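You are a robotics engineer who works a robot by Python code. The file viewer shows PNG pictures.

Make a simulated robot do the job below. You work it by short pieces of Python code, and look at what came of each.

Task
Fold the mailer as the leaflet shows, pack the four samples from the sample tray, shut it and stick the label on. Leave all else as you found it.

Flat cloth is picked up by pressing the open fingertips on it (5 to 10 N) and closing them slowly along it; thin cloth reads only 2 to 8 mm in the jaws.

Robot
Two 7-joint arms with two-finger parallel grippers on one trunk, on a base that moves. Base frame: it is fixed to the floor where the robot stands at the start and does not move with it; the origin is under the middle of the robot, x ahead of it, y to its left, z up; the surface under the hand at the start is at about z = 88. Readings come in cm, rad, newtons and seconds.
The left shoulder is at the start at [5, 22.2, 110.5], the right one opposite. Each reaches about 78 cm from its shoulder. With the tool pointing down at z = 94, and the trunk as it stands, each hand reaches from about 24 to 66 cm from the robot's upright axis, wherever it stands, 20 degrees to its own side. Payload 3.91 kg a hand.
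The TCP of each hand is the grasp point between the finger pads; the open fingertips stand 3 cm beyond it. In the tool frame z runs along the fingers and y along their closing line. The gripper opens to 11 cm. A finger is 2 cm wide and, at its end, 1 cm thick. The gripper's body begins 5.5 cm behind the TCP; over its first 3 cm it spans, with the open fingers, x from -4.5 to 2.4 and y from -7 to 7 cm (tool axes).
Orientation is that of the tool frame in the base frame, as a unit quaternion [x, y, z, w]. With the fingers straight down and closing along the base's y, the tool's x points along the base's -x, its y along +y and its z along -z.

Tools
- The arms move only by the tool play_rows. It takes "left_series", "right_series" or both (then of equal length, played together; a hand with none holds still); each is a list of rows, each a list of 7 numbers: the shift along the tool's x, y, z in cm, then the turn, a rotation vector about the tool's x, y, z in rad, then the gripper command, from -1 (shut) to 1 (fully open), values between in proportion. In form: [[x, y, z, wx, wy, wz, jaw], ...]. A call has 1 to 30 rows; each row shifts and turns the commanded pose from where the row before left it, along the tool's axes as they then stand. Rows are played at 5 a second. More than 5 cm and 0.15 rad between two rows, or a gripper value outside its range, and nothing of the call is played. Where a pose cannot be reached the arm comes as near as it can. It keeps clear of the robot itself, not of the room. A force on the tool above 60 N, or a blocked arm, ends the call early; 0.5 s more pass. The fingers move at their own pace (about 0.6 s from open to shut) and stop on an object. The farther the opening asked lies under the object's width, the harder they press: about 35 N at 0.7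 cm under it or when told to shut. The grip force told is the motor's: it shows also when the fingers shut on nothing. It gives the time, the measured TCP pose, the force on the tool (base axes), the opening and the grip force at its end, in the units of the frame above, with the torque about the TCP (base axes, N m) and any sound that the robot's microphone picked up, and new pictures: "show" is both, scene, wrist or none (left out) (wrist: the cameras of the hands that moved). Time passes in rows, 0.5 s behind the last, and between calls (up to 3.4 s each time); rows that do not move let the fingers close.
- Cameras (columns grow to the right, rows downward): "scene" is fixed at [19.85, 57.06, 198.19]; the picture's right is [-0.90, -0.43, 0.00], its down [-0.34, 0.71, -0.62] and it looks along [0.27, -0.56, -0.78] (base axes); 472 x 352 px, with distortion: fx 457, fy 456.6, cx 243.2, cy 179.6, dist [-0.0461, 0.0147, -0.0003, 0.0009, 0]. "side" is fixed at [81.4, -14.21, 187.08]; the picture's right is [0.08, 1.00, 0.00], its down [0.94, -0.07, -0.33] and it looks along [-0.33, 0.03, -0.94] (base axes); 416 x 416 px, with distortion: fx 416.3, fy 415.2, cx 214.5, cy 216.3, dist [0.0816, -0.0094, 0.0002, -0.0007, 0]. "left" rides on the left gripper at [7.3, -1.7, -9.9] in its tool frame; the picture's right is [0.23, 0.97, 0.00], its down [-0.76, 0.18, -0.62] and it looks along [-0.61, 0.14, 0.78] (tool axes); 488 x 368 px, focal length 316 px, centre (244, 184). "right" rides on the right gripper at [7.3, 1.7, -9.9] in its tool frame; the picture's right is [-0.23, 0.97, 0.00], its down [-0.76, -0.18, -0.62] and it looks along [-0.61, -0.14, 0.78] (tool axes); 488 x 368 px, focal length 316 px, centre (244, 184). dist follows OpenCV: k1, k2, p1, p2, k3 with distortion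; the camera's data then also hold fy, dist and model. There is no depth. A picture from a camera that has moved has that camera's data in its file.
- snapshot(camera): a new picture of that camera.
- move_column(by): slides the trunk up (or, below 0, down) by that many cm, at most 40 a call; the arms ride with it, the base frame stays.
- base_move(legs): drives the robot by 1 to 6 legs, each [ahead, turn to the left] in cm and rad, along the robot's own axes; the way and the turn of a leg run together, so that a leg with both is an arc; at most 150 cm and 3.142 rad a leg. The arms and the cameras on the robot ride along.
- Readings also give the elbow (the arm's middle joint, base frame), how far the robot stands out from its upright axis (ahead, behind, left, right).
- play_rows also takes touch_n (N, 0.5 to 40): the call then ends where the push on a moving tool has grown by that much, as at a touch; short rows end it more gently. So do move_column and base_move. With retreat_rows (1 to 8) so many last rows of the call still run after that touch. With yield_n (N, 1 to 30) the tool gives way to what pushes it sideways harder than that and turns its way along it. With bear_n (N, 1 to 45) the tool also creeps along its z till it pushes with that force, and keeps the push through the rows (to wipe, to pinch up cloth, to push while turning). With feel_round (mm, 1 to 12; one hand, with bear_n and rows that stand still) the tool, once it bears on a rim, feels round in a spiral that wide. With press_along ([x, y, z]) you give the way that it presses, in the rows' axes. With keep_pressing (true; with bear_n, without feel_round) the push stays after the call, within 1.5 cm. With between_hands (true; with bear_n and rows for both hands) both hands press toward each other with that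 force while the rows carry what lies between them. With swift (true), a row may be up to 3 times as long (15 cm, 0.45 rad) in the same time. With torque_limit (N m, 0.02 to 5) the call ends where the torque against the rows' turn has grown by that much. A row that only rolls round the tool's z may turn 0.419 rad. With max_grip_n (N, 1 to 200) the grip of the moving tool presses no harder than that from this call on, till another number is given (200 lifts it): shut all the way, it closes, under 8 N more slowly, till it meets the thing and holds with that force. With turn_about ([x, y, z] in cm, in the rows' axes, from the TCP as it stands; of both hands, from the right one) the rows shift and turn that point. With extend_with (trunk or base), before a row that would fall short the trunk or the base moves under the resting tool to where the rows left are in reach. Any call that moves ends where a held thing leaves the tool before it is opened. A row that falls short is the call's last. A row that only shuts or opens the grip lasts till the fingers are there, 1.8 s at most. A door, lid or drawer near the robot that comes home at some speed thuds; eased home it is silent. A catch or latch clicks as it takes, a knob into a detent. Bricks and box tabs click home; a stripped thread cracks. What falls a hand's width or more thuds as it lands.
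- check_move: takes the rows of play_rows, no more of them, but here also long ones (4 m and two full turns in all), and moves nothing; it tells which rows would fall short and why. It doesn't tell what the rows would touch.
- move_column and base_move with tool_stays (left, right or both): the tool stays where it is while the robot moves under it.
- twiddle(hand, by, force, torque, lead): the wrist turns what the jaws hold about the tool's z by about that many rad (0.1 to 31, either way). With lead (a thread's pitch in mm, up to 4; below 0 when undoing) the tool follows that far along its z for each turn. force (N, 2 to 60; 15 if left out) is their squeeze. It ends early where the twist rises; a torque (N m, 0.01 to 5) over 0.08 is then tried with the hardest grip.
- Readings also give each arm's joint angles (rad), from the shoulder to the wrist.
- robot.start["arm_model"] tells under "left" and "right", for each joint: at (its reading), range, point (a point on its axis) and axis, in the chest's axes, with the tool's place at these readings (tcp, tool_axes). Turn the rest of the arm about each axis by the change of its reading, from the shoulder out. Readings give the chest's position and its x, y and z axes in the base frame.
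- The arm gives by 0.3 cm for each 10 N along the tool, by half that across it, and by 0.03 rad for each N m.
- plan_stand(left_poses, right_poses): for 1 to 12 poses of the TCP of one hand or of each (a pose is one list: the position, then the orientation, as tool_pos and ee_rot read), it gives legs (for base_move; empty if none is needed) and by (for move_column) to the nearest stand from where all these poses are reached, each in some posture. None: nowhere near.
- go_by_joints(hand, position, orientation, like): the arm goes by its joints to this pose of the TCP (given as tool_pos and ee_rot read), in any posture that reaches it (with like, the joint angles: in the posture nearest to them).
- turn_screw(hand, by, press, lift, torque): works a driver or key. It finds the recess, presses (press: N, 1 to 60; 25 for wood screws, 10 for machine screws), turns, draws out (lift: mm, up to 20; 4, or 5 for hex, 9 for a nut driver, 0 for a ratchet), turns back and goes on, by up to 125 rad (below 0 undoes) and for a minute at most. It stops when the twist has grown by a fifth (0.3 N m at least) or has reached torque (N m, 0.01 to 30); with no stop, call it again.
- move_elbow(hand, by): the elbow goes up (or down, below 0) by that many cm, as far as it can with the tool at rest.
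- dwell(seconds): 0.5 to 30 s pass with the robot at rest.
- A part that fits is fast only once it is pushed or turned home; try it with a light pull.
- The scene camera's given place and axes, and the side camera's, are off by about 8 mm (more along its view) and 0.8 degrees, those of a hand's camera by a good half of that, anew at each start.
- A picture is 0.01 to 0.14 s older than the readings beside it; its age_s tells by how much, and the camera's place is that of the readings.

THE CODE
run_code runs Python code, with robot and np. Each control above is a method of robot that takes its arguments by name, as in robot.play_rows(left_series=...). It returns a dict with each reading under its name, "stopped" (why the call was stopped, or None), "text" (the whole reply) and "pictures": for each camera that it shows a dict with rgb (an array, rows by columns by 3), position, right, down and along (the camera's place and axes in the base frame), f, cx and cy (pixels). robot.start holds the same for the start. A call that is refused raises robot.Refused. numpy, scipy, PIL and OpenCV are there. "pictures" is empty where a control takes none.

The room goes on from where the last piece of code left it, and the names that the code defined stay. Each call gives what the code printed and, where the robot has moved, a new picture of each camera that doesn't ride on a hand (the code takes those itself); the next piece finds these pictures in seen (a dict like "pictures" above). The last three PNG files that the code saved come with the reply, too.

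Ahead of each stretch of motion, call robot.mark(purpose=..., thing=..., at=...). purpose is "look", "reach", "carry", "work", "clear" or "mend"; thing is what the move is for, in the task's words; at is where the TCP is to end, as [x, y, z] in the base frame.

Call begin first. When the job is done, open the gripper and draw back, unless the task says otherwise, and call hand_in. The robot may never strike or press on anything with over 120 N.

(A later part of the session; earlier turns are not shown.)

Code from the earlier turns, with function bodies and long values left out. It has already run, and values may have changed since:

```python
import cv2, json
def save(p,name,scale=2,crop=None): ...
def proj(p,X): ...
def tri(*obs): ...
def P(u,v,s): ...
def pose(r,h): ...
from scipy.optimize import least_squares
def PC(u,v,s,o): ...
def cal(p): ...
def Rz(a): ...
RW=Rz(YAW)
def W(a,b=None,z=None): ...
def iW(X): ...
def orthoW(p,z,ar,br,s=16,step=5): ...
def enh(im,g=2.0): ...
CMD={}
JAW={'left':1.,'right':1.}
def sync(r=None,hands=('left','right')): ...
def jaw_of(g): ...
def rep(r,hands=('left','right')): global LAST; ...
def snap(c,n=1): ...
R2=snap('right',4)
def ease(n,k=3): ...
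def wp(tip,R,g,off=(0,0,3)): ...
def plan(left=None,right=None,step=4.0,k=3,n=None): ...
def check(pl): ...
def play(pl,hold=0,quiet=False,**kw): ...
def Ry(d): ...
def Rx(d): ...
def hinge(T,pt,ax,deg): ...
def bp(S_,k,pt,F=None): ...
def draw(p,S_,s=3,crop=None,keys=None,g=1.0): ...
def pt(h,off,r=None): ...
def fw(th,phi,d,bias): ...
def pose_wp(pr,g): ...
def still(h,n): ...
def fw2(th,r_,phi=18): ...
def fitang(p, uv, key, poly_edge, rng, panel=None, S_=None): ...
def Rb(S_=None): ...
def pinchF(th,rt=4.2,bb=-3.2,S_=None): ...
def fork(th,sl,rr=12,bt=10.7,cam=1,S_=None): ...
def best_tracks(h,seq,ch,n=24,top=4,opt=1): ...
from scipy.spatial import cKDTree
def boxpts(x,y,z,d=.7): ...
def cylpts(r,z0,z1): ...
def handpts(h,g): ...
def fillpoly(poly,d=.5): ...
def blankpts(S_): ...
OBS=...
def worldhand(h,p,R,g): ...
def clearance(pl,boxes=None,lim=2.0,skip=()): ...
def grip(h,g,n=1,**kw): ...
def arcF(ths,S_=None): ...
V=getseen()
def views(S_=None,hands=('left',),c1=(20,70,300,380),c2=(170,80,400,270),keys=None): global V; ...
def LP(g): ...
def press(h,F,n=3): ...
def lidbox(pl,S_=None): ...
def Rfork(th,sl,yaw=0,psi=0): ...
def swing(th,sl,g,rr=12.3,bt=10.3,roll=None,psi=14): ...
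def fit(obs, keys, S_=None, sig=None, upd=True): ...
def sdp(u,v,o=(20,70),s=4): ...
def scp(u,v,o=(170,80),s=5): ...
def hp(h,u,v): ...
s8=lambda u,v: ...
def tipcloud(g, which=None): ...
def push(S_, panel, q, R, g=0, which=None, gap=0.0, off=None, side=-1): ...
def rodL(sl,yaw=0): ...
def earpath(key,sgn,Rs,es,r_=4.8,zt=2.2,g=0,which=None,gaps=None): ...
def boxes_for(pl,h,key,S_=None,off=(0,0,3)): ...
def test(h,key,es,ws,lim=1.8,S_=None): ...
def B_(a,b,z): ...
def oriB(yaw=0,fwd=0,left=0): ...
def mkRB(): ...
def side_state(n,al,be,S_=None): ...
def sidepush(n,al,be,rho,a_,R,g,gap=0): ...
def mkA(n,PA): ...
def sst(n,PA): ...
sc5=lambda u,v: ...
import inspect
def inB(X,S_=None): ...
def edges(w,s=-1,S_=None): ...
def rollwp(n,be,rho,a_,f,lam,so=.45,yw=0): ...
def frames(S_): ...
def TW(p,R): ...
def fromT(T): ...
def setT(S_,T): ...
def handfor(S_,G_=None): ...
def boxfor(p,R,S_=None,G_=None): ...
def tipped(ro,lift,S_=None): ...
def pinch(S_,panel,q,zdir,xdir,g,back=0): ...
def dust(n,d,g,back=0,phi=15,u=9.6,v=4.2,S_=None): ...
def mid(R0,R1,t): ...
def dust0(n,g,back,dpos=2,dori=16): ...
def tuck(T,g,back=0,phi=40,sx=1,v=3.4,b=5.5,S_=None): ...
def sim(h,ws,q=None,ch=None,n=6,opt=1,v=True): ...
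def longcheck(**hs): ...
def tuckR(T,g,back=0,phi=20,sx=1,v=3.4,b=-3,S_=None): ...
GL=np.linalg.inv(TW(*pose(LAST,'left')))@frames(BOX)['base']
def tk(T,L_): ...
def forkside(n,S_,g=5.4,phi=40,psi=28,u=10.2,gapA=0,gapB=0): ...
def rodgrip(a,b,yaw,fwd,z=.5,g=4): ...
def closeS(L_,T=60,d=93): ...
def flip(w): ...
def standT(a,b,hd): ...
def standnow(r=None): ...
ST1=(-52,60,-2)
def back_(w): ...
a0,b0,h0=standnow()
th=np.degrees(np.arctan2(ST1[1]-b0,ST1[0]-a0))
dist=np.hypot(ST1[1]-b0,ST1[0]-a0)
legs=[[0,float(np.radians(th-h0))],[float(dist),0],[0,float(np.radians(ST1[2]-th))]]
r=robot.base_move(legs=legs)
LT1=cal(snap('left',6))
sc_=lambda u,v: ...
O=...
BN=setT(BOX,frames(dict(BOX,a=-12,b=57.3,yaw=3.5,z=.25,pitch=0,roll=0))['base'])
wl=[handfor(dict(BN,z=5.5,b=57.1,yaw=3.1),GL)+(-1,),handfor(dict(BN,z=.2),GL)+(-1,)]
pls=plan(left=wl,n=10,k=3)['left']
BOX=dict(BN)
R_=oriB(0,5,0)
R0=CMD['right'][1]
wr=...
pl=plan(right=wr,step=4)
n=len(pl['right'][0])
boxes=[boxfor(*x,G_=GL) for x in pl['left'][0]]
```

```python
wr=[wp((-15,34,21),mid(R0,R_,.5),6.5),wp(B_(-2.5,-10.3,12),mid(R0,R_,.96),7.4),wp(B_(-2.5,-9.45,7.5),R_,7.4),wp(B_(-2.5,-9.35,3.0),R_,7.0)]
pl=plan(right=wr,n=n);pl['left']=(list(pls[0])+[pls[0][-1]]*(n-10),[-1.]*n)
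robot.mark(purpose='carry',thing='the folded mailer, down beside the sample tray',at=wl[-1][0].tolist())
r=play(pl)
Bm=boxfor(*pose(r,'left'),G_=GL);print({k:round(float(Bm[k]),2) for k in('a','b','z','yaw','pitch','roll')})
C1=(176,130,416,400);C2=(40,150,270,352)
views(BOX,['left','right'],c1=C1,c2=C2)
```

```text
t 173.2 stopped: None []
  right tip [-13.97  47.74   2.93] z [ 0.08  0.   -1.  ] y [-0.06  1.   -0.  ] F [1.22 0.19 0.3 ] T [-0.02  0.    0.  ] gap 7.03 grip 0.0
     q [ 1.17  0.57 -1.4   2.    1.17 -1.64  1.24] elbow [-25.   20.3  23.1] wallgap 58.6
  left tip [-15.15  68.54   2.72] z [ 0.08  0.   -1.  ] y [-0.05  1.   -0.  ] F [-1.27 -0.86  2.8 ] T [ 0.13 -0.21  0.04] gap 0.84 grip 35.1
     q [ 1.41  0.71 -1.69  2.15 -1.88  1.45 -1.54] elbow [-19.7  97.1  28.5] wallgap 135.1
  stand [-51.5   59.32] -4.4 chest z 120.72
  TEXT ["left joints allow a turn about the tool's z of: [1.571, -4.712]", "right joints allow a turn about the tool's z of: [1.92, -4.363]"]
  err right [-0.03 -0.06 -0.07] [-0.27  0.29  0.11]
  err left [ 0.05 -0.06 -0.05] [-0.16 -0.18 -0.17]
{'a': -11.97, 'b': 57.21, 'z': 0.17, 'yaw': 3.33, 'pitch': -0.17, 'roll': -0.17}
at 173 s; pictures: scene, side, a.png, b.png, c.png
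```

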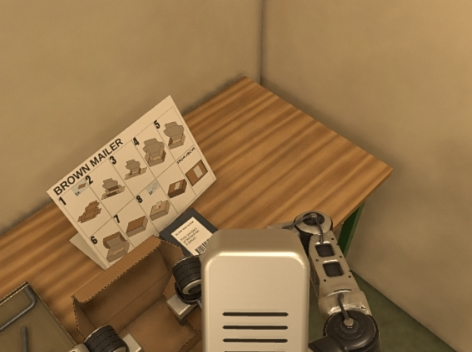

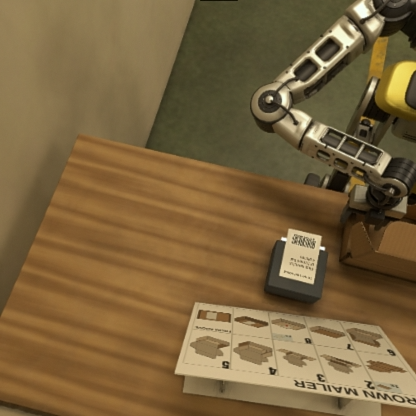

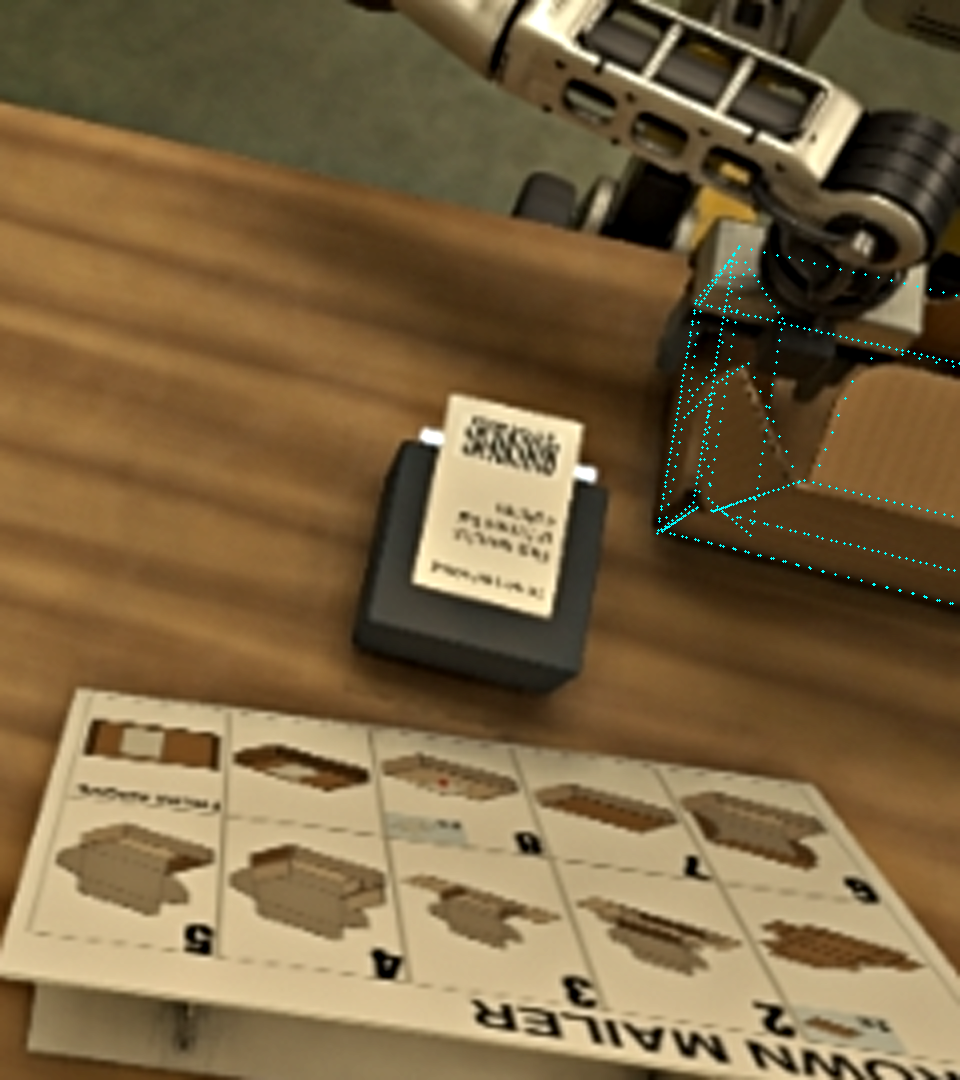

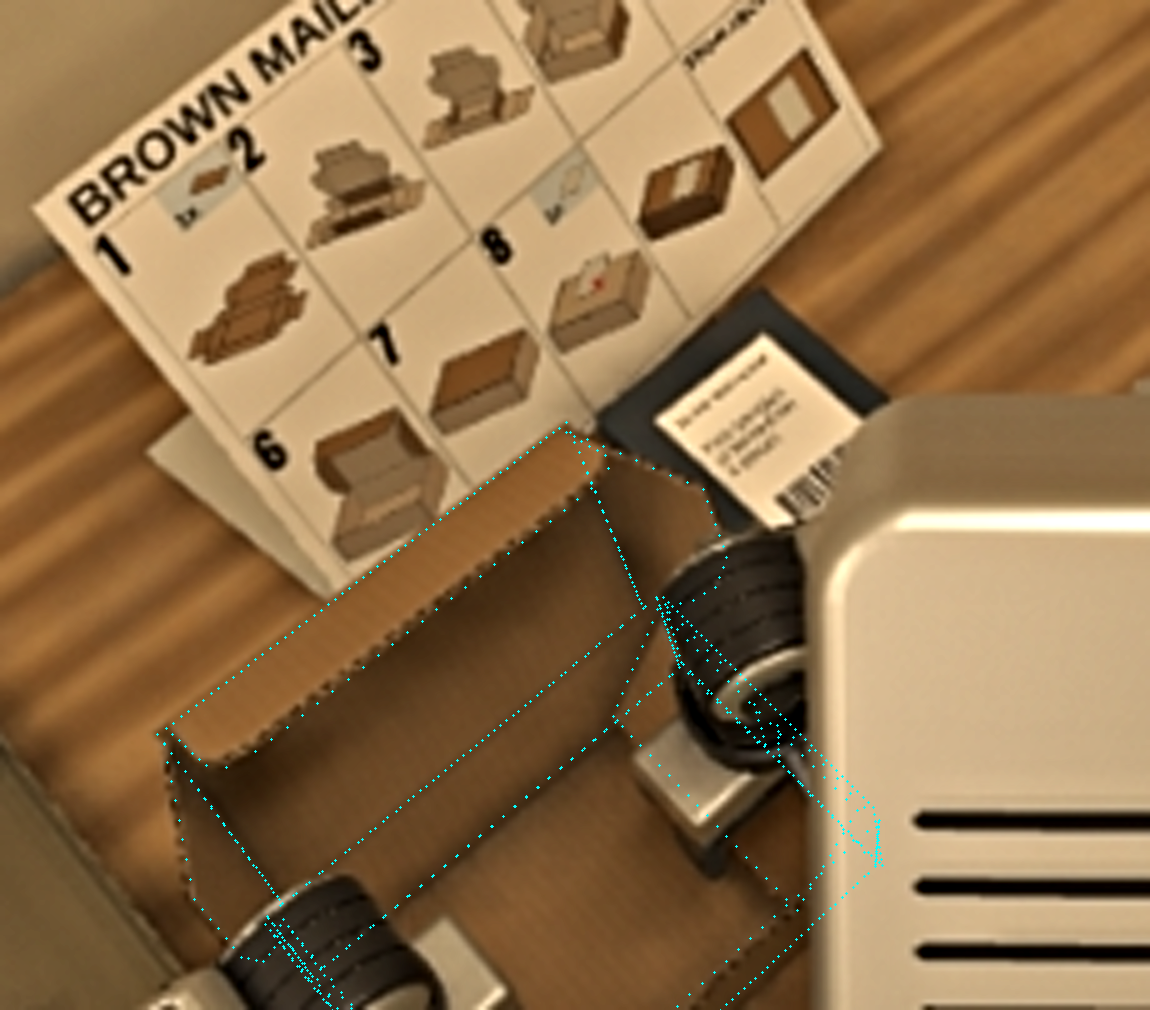

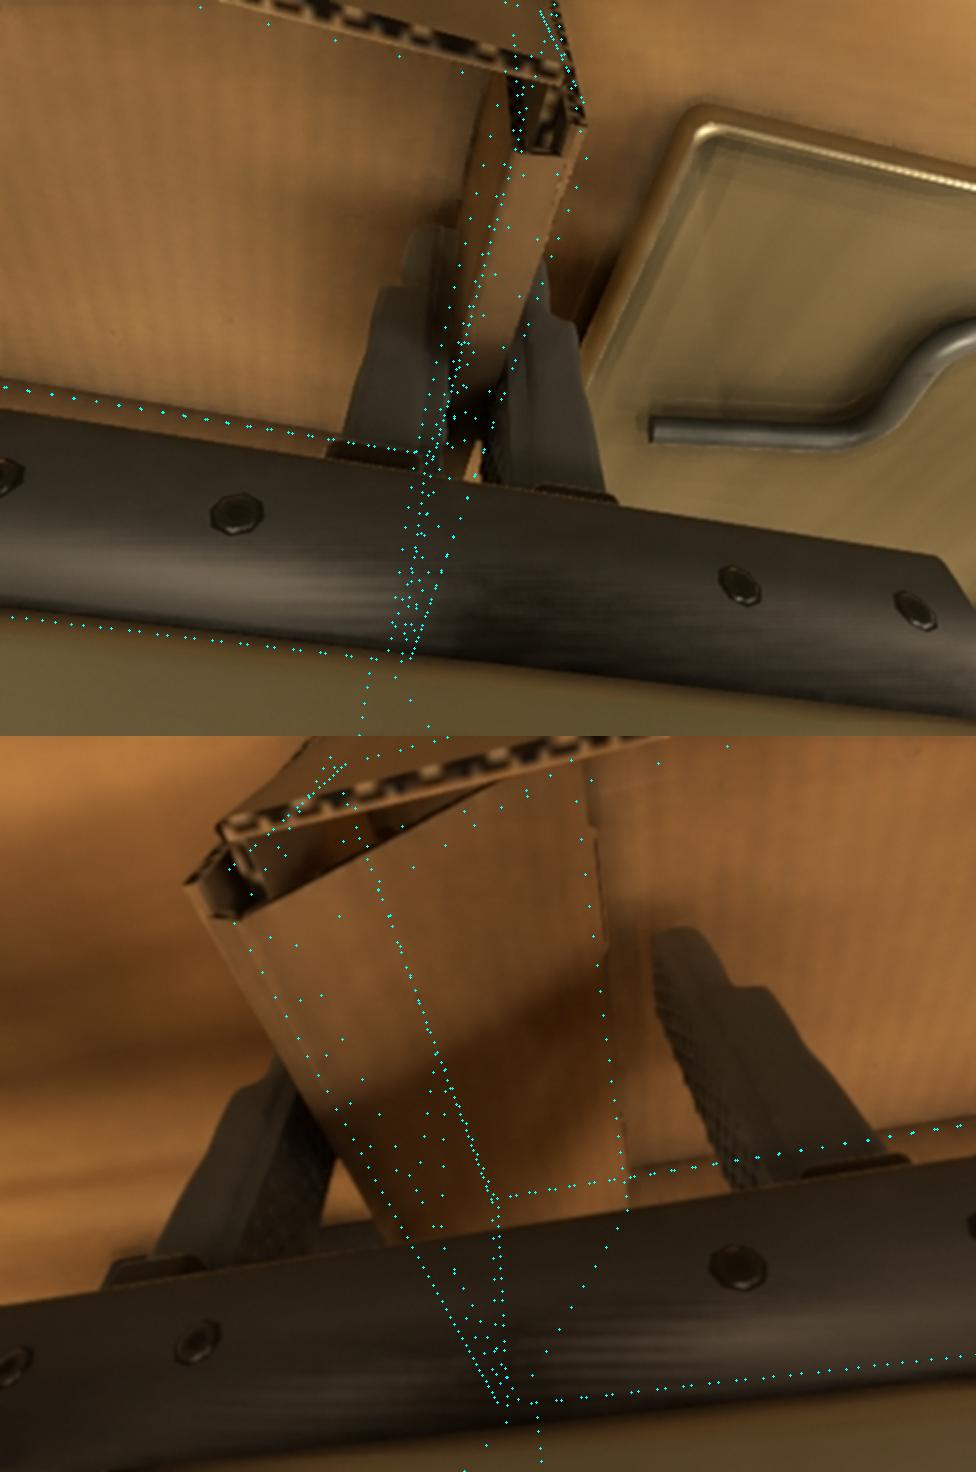

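```python
BOX.update(b=57.22,yaw=3.35,a=-11.97);R_=oriB(0,5,0)
rows=[(6.2,-2.4,2.8),(5.5,-2.25,2.6),(4.9,-2.05,2.3),(4.4,-1.8,1.95),(3.9,-1.55,1.6),(3.45,-1.33,1.35),(3.0,-1.12,1.3),(2.6,-.92,1.4),(2.25,-.75,1.5),(1.9,-.58,1.6),(1.55,-.42,1.72),(1.2,-.33,1.85),(.85,-.3,1.9),(0,-.3,1.9)]
ws=[wp(B_(-2.5,-11.8-s,z),R_,g) for g,s,z in rows]
pl={'right':([w[:2] for w in ws],[w[2] for w in ws])}
robot.mark(purpose='mend',thing='right inner side wall of the mailer',at=ws[-1][0].tolist())
r=play(pl,hold=1,max_grip_n=16);rep(r,['left'])
def spines():
    a=cal(snap('left',4));b=cal(snap('right',4));V['left']=a;V['right']=b
    save(enh(cv2.resize(np.hstack([b['rgb'][0:130,140:270],a['rgb'][0:130,200:330]]),None,fx=6,fy=6,interpolation=cv2.INTER_CUBIC),1.8),'a.png',1)
spines()
```

```text
t 177.1 stopped: None []
  right tip [-13.98  45.6    1.87] z [ 0.08  0.   -1.  ] y [-0.06  1.   -0.  ] F [-0.42  1.78 -0.1 ] T [-0.07  0.    0.03] gap 0.89 grip 21.7
     q [ 1.15  0.65 -1.41  2.02  1.15 -1.59  1.2 ] elbow [-26.5  18.7  22.7] wallgap 57.1
  stand [-51.5   59.32] -4.4 chest z 121.07
  TEXT ["right joints allow a turn about the tool's z of: [2.094, -4.363]"]
  err right [-0.17  0.01 -0.03] [-0.12  0.21 -0.08]
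t 177.1 stopped: None []
  left tip [-15.16  68.52   2.72] z [ 0.08  0.   -1.  ] y [-0.05  1.   -0.  ] F [ 0.07 -1.71  0.  ] T [0.01 0.07 0.  ] gap 0.84 grip 35.1
     q [ 1.4   0.71 -1.7   2.15 -1.89  1.45 -1.54] elbow [-19.5  97.1  28.7] wallgap 135.1
  stand [-51.5   59.32] -4.4 chest z 121.07
at 177 s; pictures: scene, side, a.png
```

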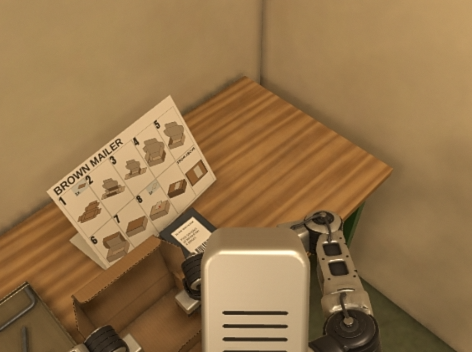

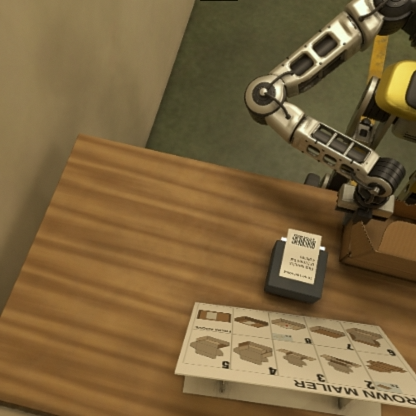

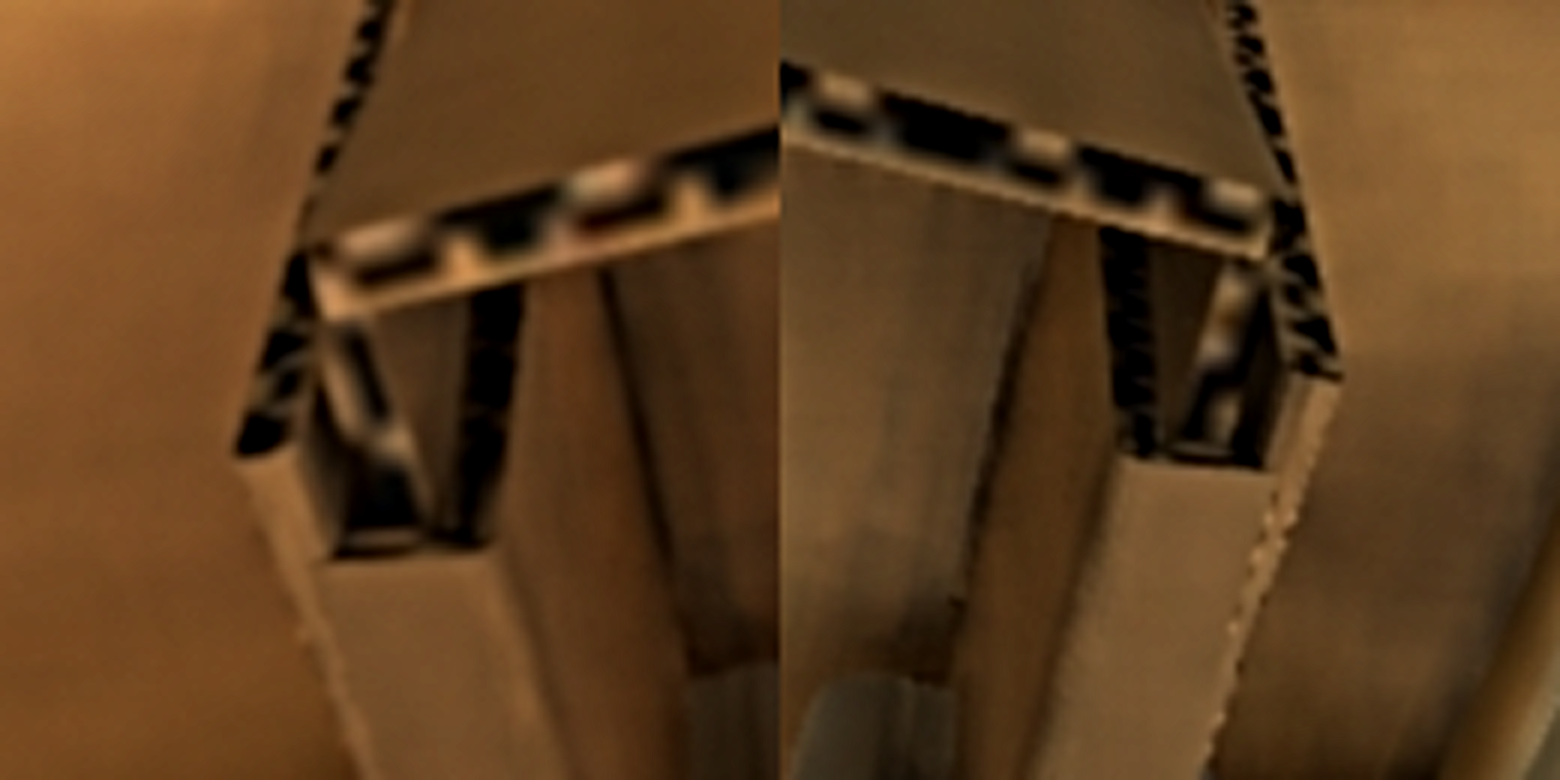

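```python
pl={}
for h,d in(('left',2.2),('right',1.6)):
    p,R=CMD[h];pl[h]=([(p,R)]+[(p-[0,0,d*t],R) for t in ease(6,2)],[-1.]*7)
robot.mark(purpose='work',thing="tabs of the mailer's side walls",at=pl['right'][0][-1][0].tolist())
r=play(pl,max_grip_n=12);print([l for l in r['text'].split('\n') if 'grip' in l or 'sound' in l or 'click' in l])
spines()
```

```text
t 179.1 stopped: None [('heard', 'click, click, click, click')]
  left tip [-15.16  68.6    1.05] z [ 0.08  0.01 -1.  ] y [-0.05  1.    0.  ] F [-1.66 -0.7  11.5 ] T [-0.05 -0.    0.02] gap 0.96 grip 9.2
     q [ 1.37  0.7  -1.72  2.12 -1.94  1.42 -1.54] elbow [-19.8  96.6  27.8] wallgap 134.6
  right tip [-13.82  45.6    0.94] z [ 0.09  0.01 -1.  ] y [-0.06  1.    0.  ] F [-0.93 -1.15 13.4 ] T [-0.04  0.02 -0.1 ] gap 0.92 grip 9.7
     q [ 1.13  0.64 -1.42  2.    1.12 -1.57  1.19] elbow [-26.4  18.9  22.7] wallgap 57.4
  stand [-51.5   59.32] -4.4 chest z 121.0
  TEXT ["left joints allow a turn about the tool's z of: [1.571, -4.887]", "right joints allow a turn about the tool's z of: [2.094, -4.363]", 'heard: click, click, click, click']
  err left [ 0.03 -0.01  0.48] [ 0.08 -0.24 -0.16]
  err right [-0.03 -0.    0.64] [ 0.08 -0.21  0.16]
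['left_gripper_force: 9.2', 'right_gripper_force: 9.7', 'heard: click, click, click, click']
at 179 s; pictures: scene, side, a.png
```

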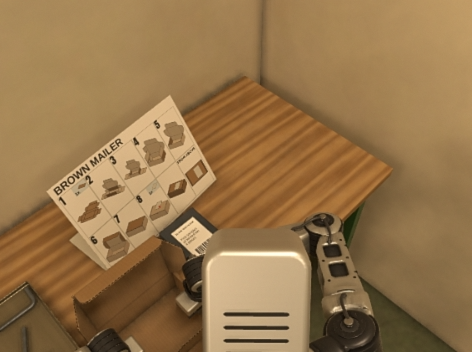

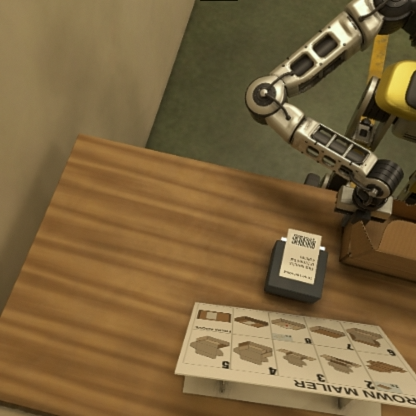

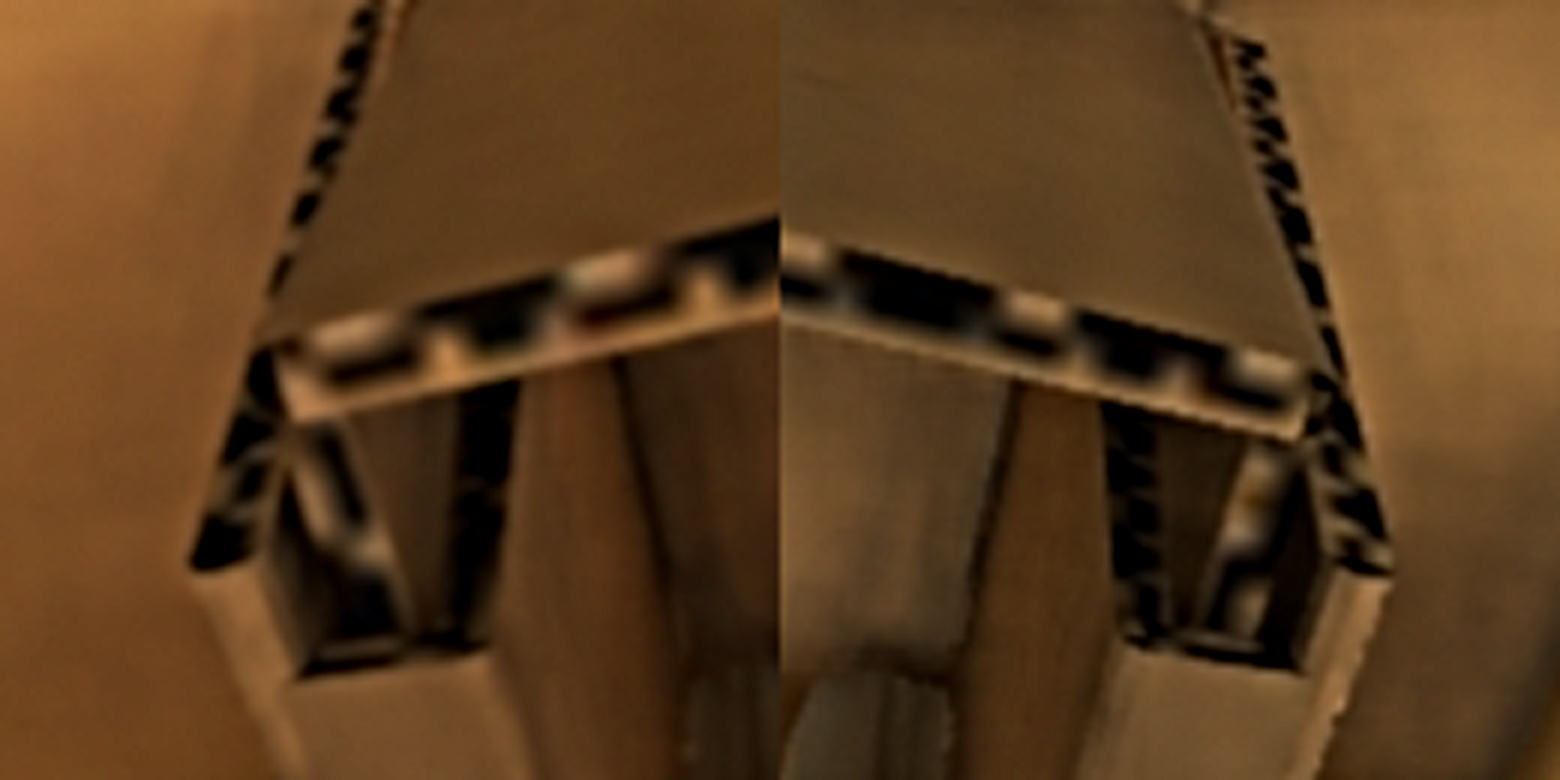

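```python
LT2=cal(snap('left',6))
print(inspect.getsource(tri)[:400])
save(np.hstack([cv2.resize(LT1['rgb'][40:290,288:488],None,fx=4,fy=4,interpolation=cv2.INTER_CUBIC),cv2.resize(LT2['rgb'][40:290,288:488],None,fx=4,fy=4,interpolation=cv2.INTER_CUBIC)]),'a.png',1)
save(np.hstack([orthoW(p_,.75,(-22,24),(72,102),s=20) for p_ in(LT1,cal(R2))]),'b.png',1)
save(np.hstack([orthoW(p_,.75,(-22,24),(72,102),s=20) for p_ in(LT2,cal(snap('scene',6)))]),'c.png',1)
```

```text
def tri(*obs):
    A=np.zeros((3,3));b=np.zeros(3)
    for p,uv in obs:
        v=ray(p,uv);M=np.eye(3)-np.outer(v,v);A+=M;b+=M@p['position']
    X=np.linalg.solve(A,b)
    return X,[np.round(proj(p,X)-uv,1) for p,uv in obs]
at 179 s; pictures: a.png, b.png, c.png
```

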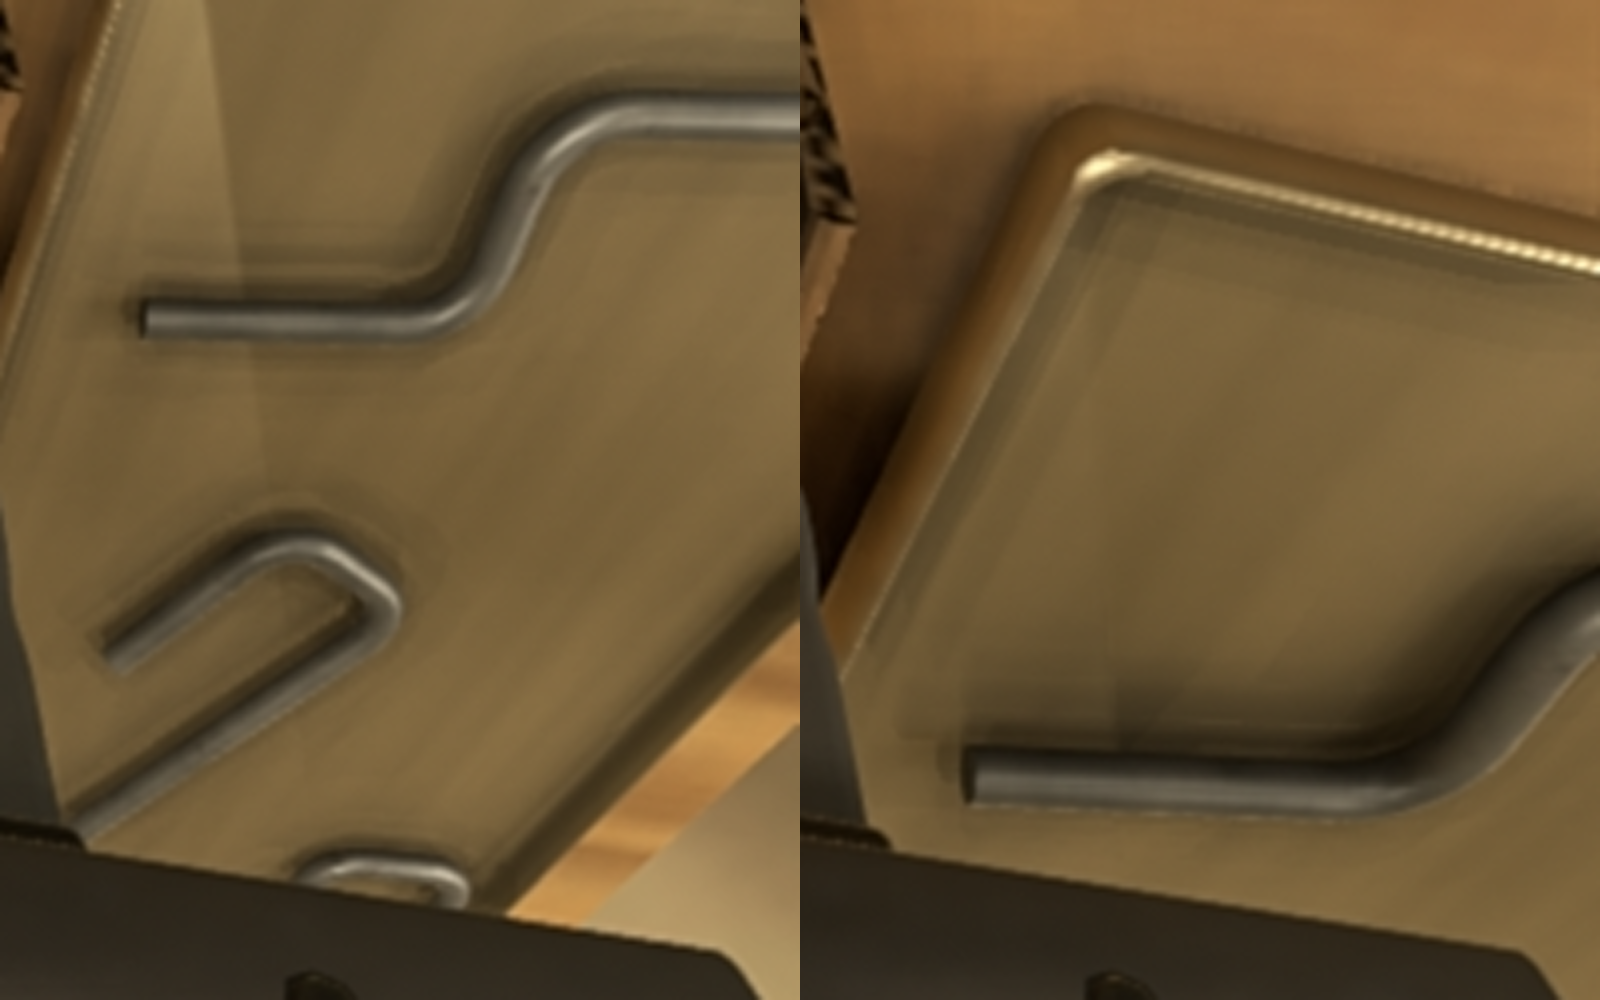

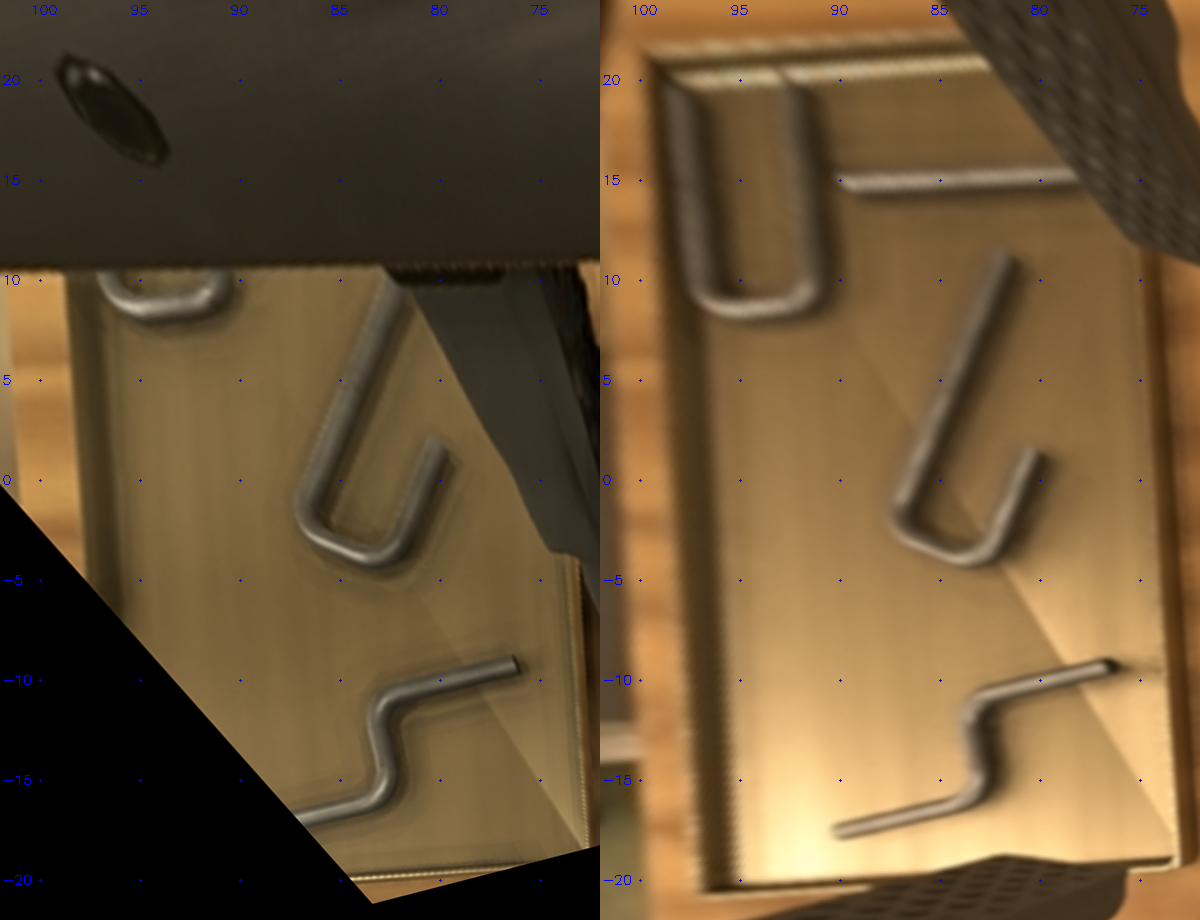

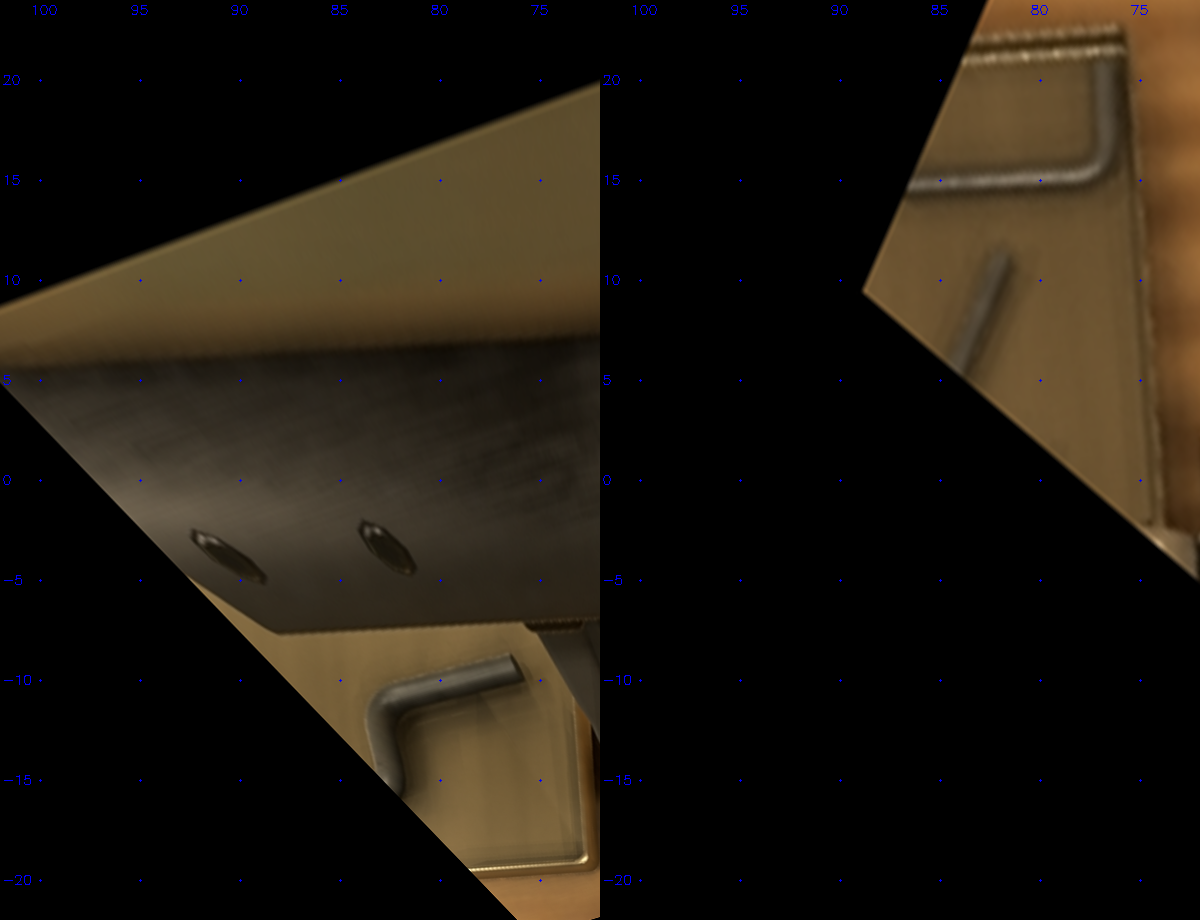

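```python
X,res=tri((LT1,PC(146,318,4,(288,40))),(LT2,PC(172,776,4,(288,40))),(cal(R2),P(868,377,3)));print(iW(X),res)
RODS={'Z':[(-9.2,76.15),(-11.0,83.1),(-16.0,82.35),(-17.7,90.0)],'J':[(11.4,81.8),(-2.15,87.0),(-4.4,82.5),(1.85,80.1)],'L':[(14.8,90.1),(15.25,76.65),(21,76.75)],'U':[(19.75,97.8),(8.25,96.4),(8.75,90.9),(20,91.95)]}
def dens(P_,ds=.4):
    P_=np.array(P_,float);Q=[P_[0]]
    for i in range(1,len(P_)-1):
        a,b,c=P_[i-1:i+2];u=(a-b)/np.linalg.norm(a-b);v=(c-b)/np.linalg.norm(c-b)
        Q+=[b+1.3*u,b+.37*(u+v),b+1.3*v]
    Q.append(P_[-1]);Q=np.array(Q);s=np.r_[0,np.cumsum(np.linalg.norm(np.diff(Q,axis=0),axis=1))];t=np.linspace(0,s[-1],int(s[-1]/ds))
    return np.stack([np.interp(t,s,Q[:,i]) for i in(0,1)],1)
def along(n,i,j,d): a,b=np.array(RODS[n][i]),np.array(RODS[n][j]);u=(b-a)/np.linalg.norm(b-a);return a+u*d,u
GR={}
for n,(i,j,d) in dict(Z=(2,1,2.53),J=(1,0,4.2),L=(1,0,4.8),U=(2,3,4.0)).items():
    g,u=along(n,i,j,d);GR[n]=(g,np.degrees(np.arctan2(u[1],u[0])))
print(GR)
R2d=lambda t:np.array([[np.cos(t),-np.sin(t)],[np.sin(t),np.cos(t)]])
LOC={n:(dens(RODS[n])-GR[n][0])@R2d(np.radians(GR[n][1])) for n in RODS}
FING=np.array([(x,s*y) for x in(-1,0,1) for y in(.6,1.3,2.0) for s in(-1,1)])
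from scipy.optimize import minimize
from scipy.spatial.distance import cdist
def layout(x,order):
    P_={};Fg={}
    for k,n in enumerate(order):
        R=R2d(np.radians(x[3*k+2]*10));P_[n]=LOC[n]@R.T+x[3*k:3*k+2];Fg[n]=FING@R.T+x[3*k:3*k+2]
    return P_,Fg
def viol(x,order):
    P_,Fg=layout(x,order);v=[]
    for k,n in enumerate(order):
        Q=P_[n];v+=[(-5.3-Q[:,0]).max(),(Q[:,0]-6.5).max(),(np.abs(Q[:,1])-9.4).max(),(-6.6-Fg[n][:,0]).max(),x[3*k]-2.2,abs(x[3*k+1])-6.5,(-8.4-x[3*k+2])*.3,(x[3*k+2]-15)*.3]
        for m in order[:k]: v+=[1.45-cdist(Q,P_[m]).min(),.75-cdist(Fg[n],P_[m]).min()]
    return np.maximum(v,0)
def rotcost(x,order):
    y=3.;c=0
    for k,n in enumerate(order): c+=abs(GR[n][1]-y)+abs(x[3*k+2]*10+3.3-GR[n][1]);y=x[3*k+2]*10+3.3
    return c
import time;t0=time.time();rs=np.random.RandomState(0);best=[]
order='ZJLU'
while time.time()-t0<40:
    x=np.concatenate([[rs.uniform(-4,2),rs.uniform(-6,6),rs.choice([-8,9,rs.uniform(-8,15)])+rs.randn()*.5] for n in order])
    s=least_squares(viol,x,args=(order,),max_nfev=25);best.append((s.cost,rotcost(s.x,order),s.x))
best.sort(key=lambda t:t[0]);print(len(best))
def showlay(x,order):
    im=np.full((320,460,3),255,np.uint8);P_,Fg=layout(x,order);px=lambda q:(int(230-q[1]*20),int(160-q[0]*20))
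    cv2.rectangle(im,px((7.4,10.95)),px((-7.4,-10.95)),(0,0,0),1)
    for n,c in zip(order,[(255,0,0),(0,160,0),(0,0,255),(200,0,200)]):
        for q in P_[n]: cv2.circle(im,px(q),10,c,-1)
        for q in Fg[n]: cv2.circle(im,px(q),2,c,-1)
    return im
for b in best[:6]: print(round(b[0],3),round(b[1]),b[2].round(1))
save(np.vstack([np.hstack([showlay(b[2],order) for b in best[i:i+3]]) for i in(0,3)]),'a.png',1)
```

```text
[-9.33 76.25  0.84] [array([ 0.6, -0.5]), array([0.4, 1.5]), array([-0.3, -0.8])]
{'Z': (array([-13.5 ,  82.73]), np.float64(8.530765609948133)), 'J': (array([ 1.77, 85.5 ]), np.float64(-20.994996232695563)), 'L': (array([15.09, 81.45]), np.float64(91.91624437249638)), 'U': (array([12.73, 91.27]), np.float64(5.332158881659542))}
846
1.675 344 [-2.9 -0.6 -3.2  1.4 -0.7  9.2  2.4  1.3  7.2 -0.  -5.9  8.9]
1.966 489 [-3.6 -0.4 -3.8 -0.4  1.5 -8.  -0.2 -5.2 10.4  0.3  4.5 -8.3]
2.308 700 [-1.  -1.8 13.6  2.8  6.  -8.4  1.3 -4.8  8.7 -0.1  1.9  8.8]
2.368 330 [-2.6 -2.5 -0.  -5.  -4.8  8.4  0.9  1.   9.2  0.8  3.6 -8.6]
2.39 366 [-0.3 -4.   1.7 -3.1 -5.9 10.3 -0.2  4.7  3.6 -1.1  4.7 -7.8]
2.392 417 [ 0.4  4.1 -7.2  1.4 -4.6  8.3  1.5 -4.3  8.5 -0.5  1.2  8.8]
at 179 s; pictures: a.png
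```

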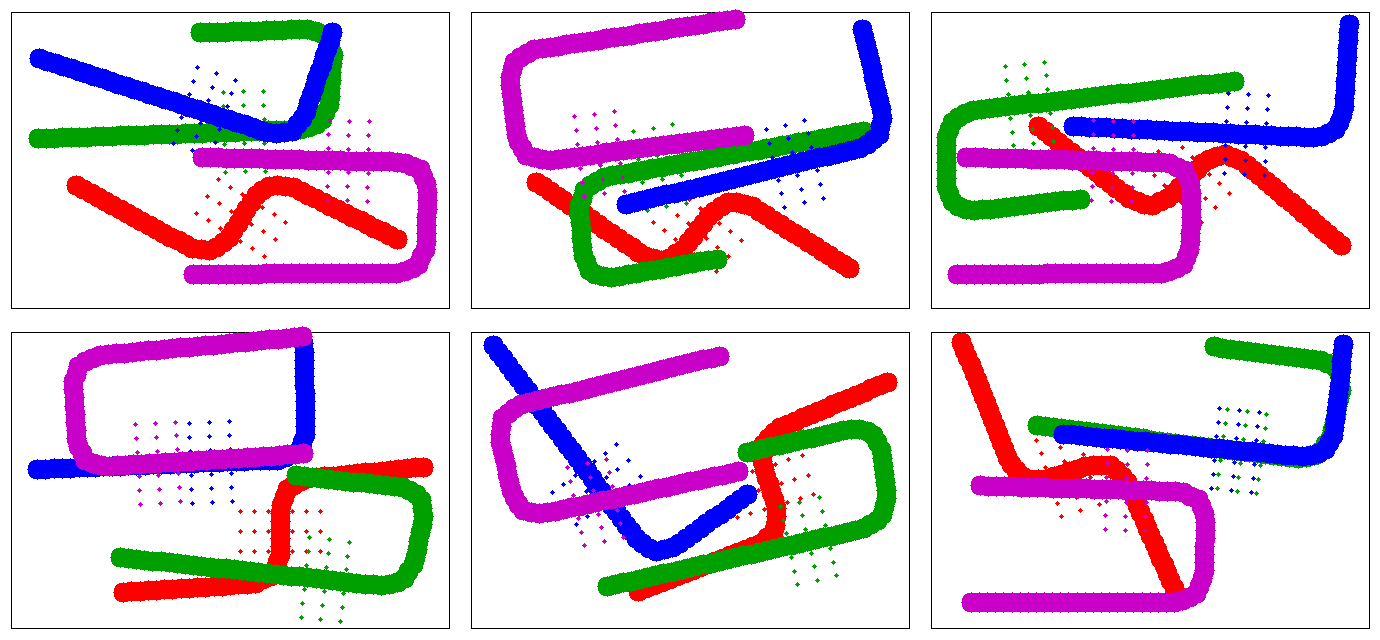

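```python
BOX.update(p1R=88,p2R=92,p1L=88,p2L=92,sR=90,F=84)
OBS['tray']=cKDTree(np.vstack([np.c_[np.linspace(a,b,90),np.full(90,1.8)] for a,b in zip([(-19,72.6),(21.6,75.4),(20.3,99),(-20.3,96.6)],[(21.6,75.4),(20.3,99),(-20.3,96.6),(-19,72.6)])]))
xl=np.array([-2.0,1.5,.5,0,0,0,0,0,0,0,0,0.])
xl=np.array([2.0,1.5,.5, -4.2,-4.1,9.1, -.4,-1,10.0, .5,5.5,.3])
GR['U']=(np.array([8.5,93.65]),95.2);LOC['U']=(dens(RODS['U'])-GR['U'][0])@R2d(np.radians(GR['U'][1]))
save(showlay(xl,'ZJLU'),'a.png',2)
def rodR(yaw,fwd=0,side=0):
    # tool down at this yaw, then tipped about its own axes (fwd: toward its -x; side: toward its +y)
    return RW@Rz(np.radians(yaw))@Ry(-fwd)@Rx(side)@np.diag([-1.,1,-1])
RZ=rodR(GR['Z'][1],10);gz=GR['Z'][0];R0=CMD['left'][1]
wl=[wp(B_(-2.5,11.55,3),R0,2.8),wp(B_(-2.5,11.7,8.9),R0,3.2),wp((-14.6,75,9.6),mid(R0,RZ,.5),3.2),wp((gz[0]-.5,gz[1]-.3,5),RZ,3.2),wp((*gz,.58),RZ,3.0)]
S0=dict(BOX,dL=64,dR=64);fr=forkside('R',S0,g=6.5);R0=CMD['right'][1]
idle=wp(iW(fr[0]+3*fr[1][:,2])+[-1,-7,1],fr[1],6.5)
wr=[wp(B_(-2.5,-11.55,3),R0,2.8),wp(B_(-2.5,-11.7,9),mid(R0,fr[1],.02),3.4),wp(B_(-2,-19,15),mid(R0,fr[1],.35),5),wp(B_(3,-22,18),mid(R0,fr[1],.75),6.5),idle]
pl=plan(left=wl,right=wr,step=4.2);clearance(pl,lim=2.5);check(pl);print(inB(iW(idle[0]+3*idle[1][:,2])))
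```

```text
clearance<2.5: {'left/body/eFL': (2.1, 0), 'left/body/sL': (2.0, 0), 'left/body/p1L': (2.0, 0), 'left/body/p2L': (2.0, 0), 'left/fingers/base': (0.9, 0), 'left/fingers/eBL': (2.0, 0), 'left/fingers/eFL': (0.4, 0), 'left/fingers/sL': (0.1, 0), 'left/fingers/p1L': (0.2, 0), 'left/fingers/p2L': (0.1, 0), 'left/fingers/table': (0.4, 18), 'right/fingers/base': (1.6, 0), 'right/fingers/eBR': (2.2, 0), 'right/fingers/eFR': (0.8, 0), 'right/fingers/sR': (0.6, 0), 'right/fingers/p1R': (0.4, 0), 'right/fingers/p2R': (0.4, 0), 'right/fingers/table': (1.9, 0), 'left/fingers/tray': (2.2, 1), 'right/body/dR': (2.4, 1), 'left/body/dL': (2.3, 3)}
 pred left 19 rows [ 1.25  1.19 -1.63  2.22 -2.06  1.32 -1.81] e 0.000 margin 0.21 wallgap 99 elbow [-31. 107.  29.] wrist [-17.  82.  22.]
 pred right 19 rows [ 1.66  0.58 -1.7   0.93  2.41 -1.85 -1.7 ] e 0.000 margin 0.16 wallgap 49 elbow [-23.  20.  35.] wrist [ 5. 26. 35.]
every row is in reach
[  5.81 -19.67  19.03]
at 179 s; pictures: scene, side, a.png
```

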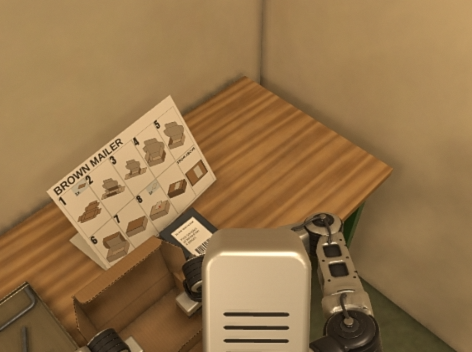

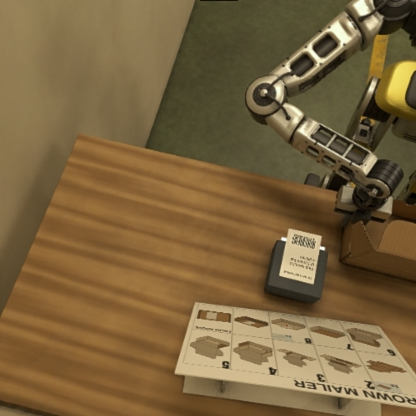

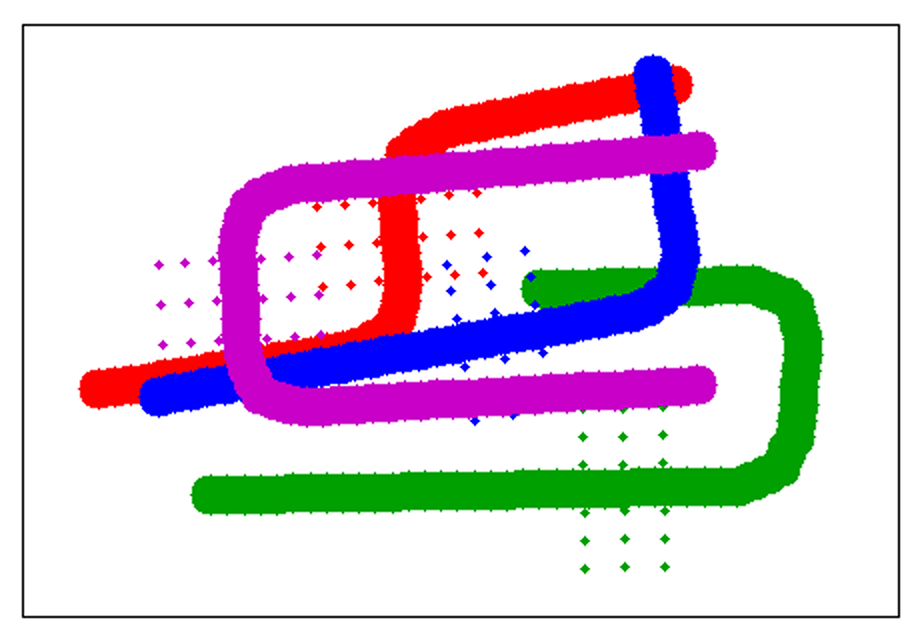

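```python
wl[-1]=wp((*gz,.85),RZ,3.0)
for h in('left','right'): 
    globals()['c0'+h]=CMD[h];CMD[h]=(CMD[h][0]+[0,0,.6],CMD[h][1]);JAW[h]=jaw_of(2.8)
pl=plan(left=wl,right=wr,step=4.2)
for h in pl: pl[h]=([CMD[h]]+list(pl[h][0]),[jaw_of(2.8)]+list(pl[h][1]));CMD[h]=globals()['c0'+h]
robot.mark(purpose='reach',thing='first sample (Z rod) on the sample tray',at=wl[-1][0].tolist())
r=play(pl,max_grip_n=200)
def rodview(names=None,z=.84,h='left',s=2):
    p=cal(snap(h,3));V[h]=p;im=enh(cv2.resize(p['rgb'],None,fx=s,fy=s,interpolation=cv2.INTER_CUBIC),1.3)
    for n in (RODS if names is None else names):
        D=dens(RODS[n],.6);Y=W(np.c_[D,np.full(len(D),z)]);ok=(Y-p['position'])@p['along']>2
        for q in (proj(p,Y[ok])+.5)*s-.5:
            if abs(q).max()<4000: cv2.circle(im,(int(round(q[0])),int(round(q[1]))),1,(255,0,0),-1)
    return im
views(BOX,[],c1=C1,c2=C2);save(np.vstack([rodview(),draw(cal(snap('right',3)),BOX,2)]),'c.png',1)
```

```text
t 183.6 stopped: None []
  left tip [-13.41  82.69   0.83] z [ 0.17  0.03 -0.98] y [-0.15  0.99 -0.  ] F [-0.23  0.55 -0.8 ] T [ 0.   -0.01  0.01] gap 3.05 grip 0.0
     q [ 1.36  1.2  -1.72  2.24 -2.02  1.31 -1.8 ] elbow [-30.2 106.8  29.6] wallgap 145.4
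  right tip [-5.12 37.84 18.98] z [-0.45  0.54 -0.71] y [-0.84 -0.52  0.14] F [ 1.68 -0.38  0.6 ] T [-0.01  0.01 -0.02] gap 6.54 grip 0.1
     q [ 1.48  0.57 -1.26  0.95  2.12 -1.98 -1.56] elbow [-23.3  20.5  30.2] wallgap 58.7
  stand [-51.5   59.32] -4.4 chest z 120.25
  TEXT ["left joints allow a turn about the tool's z of: [1.222, -4.887]", "right joints allow a turn about the tool's z of: [4.887, -1.396]"]
  err left [ 0.09 -0.04 -0.02] [-0.01 -0.06  0.04]
  err right [-0.09 -0.08 -0.04] [-0.22 -0.03  0.06]
at 184 s; pictures: scene, side, a.png, b.png, c.png
```

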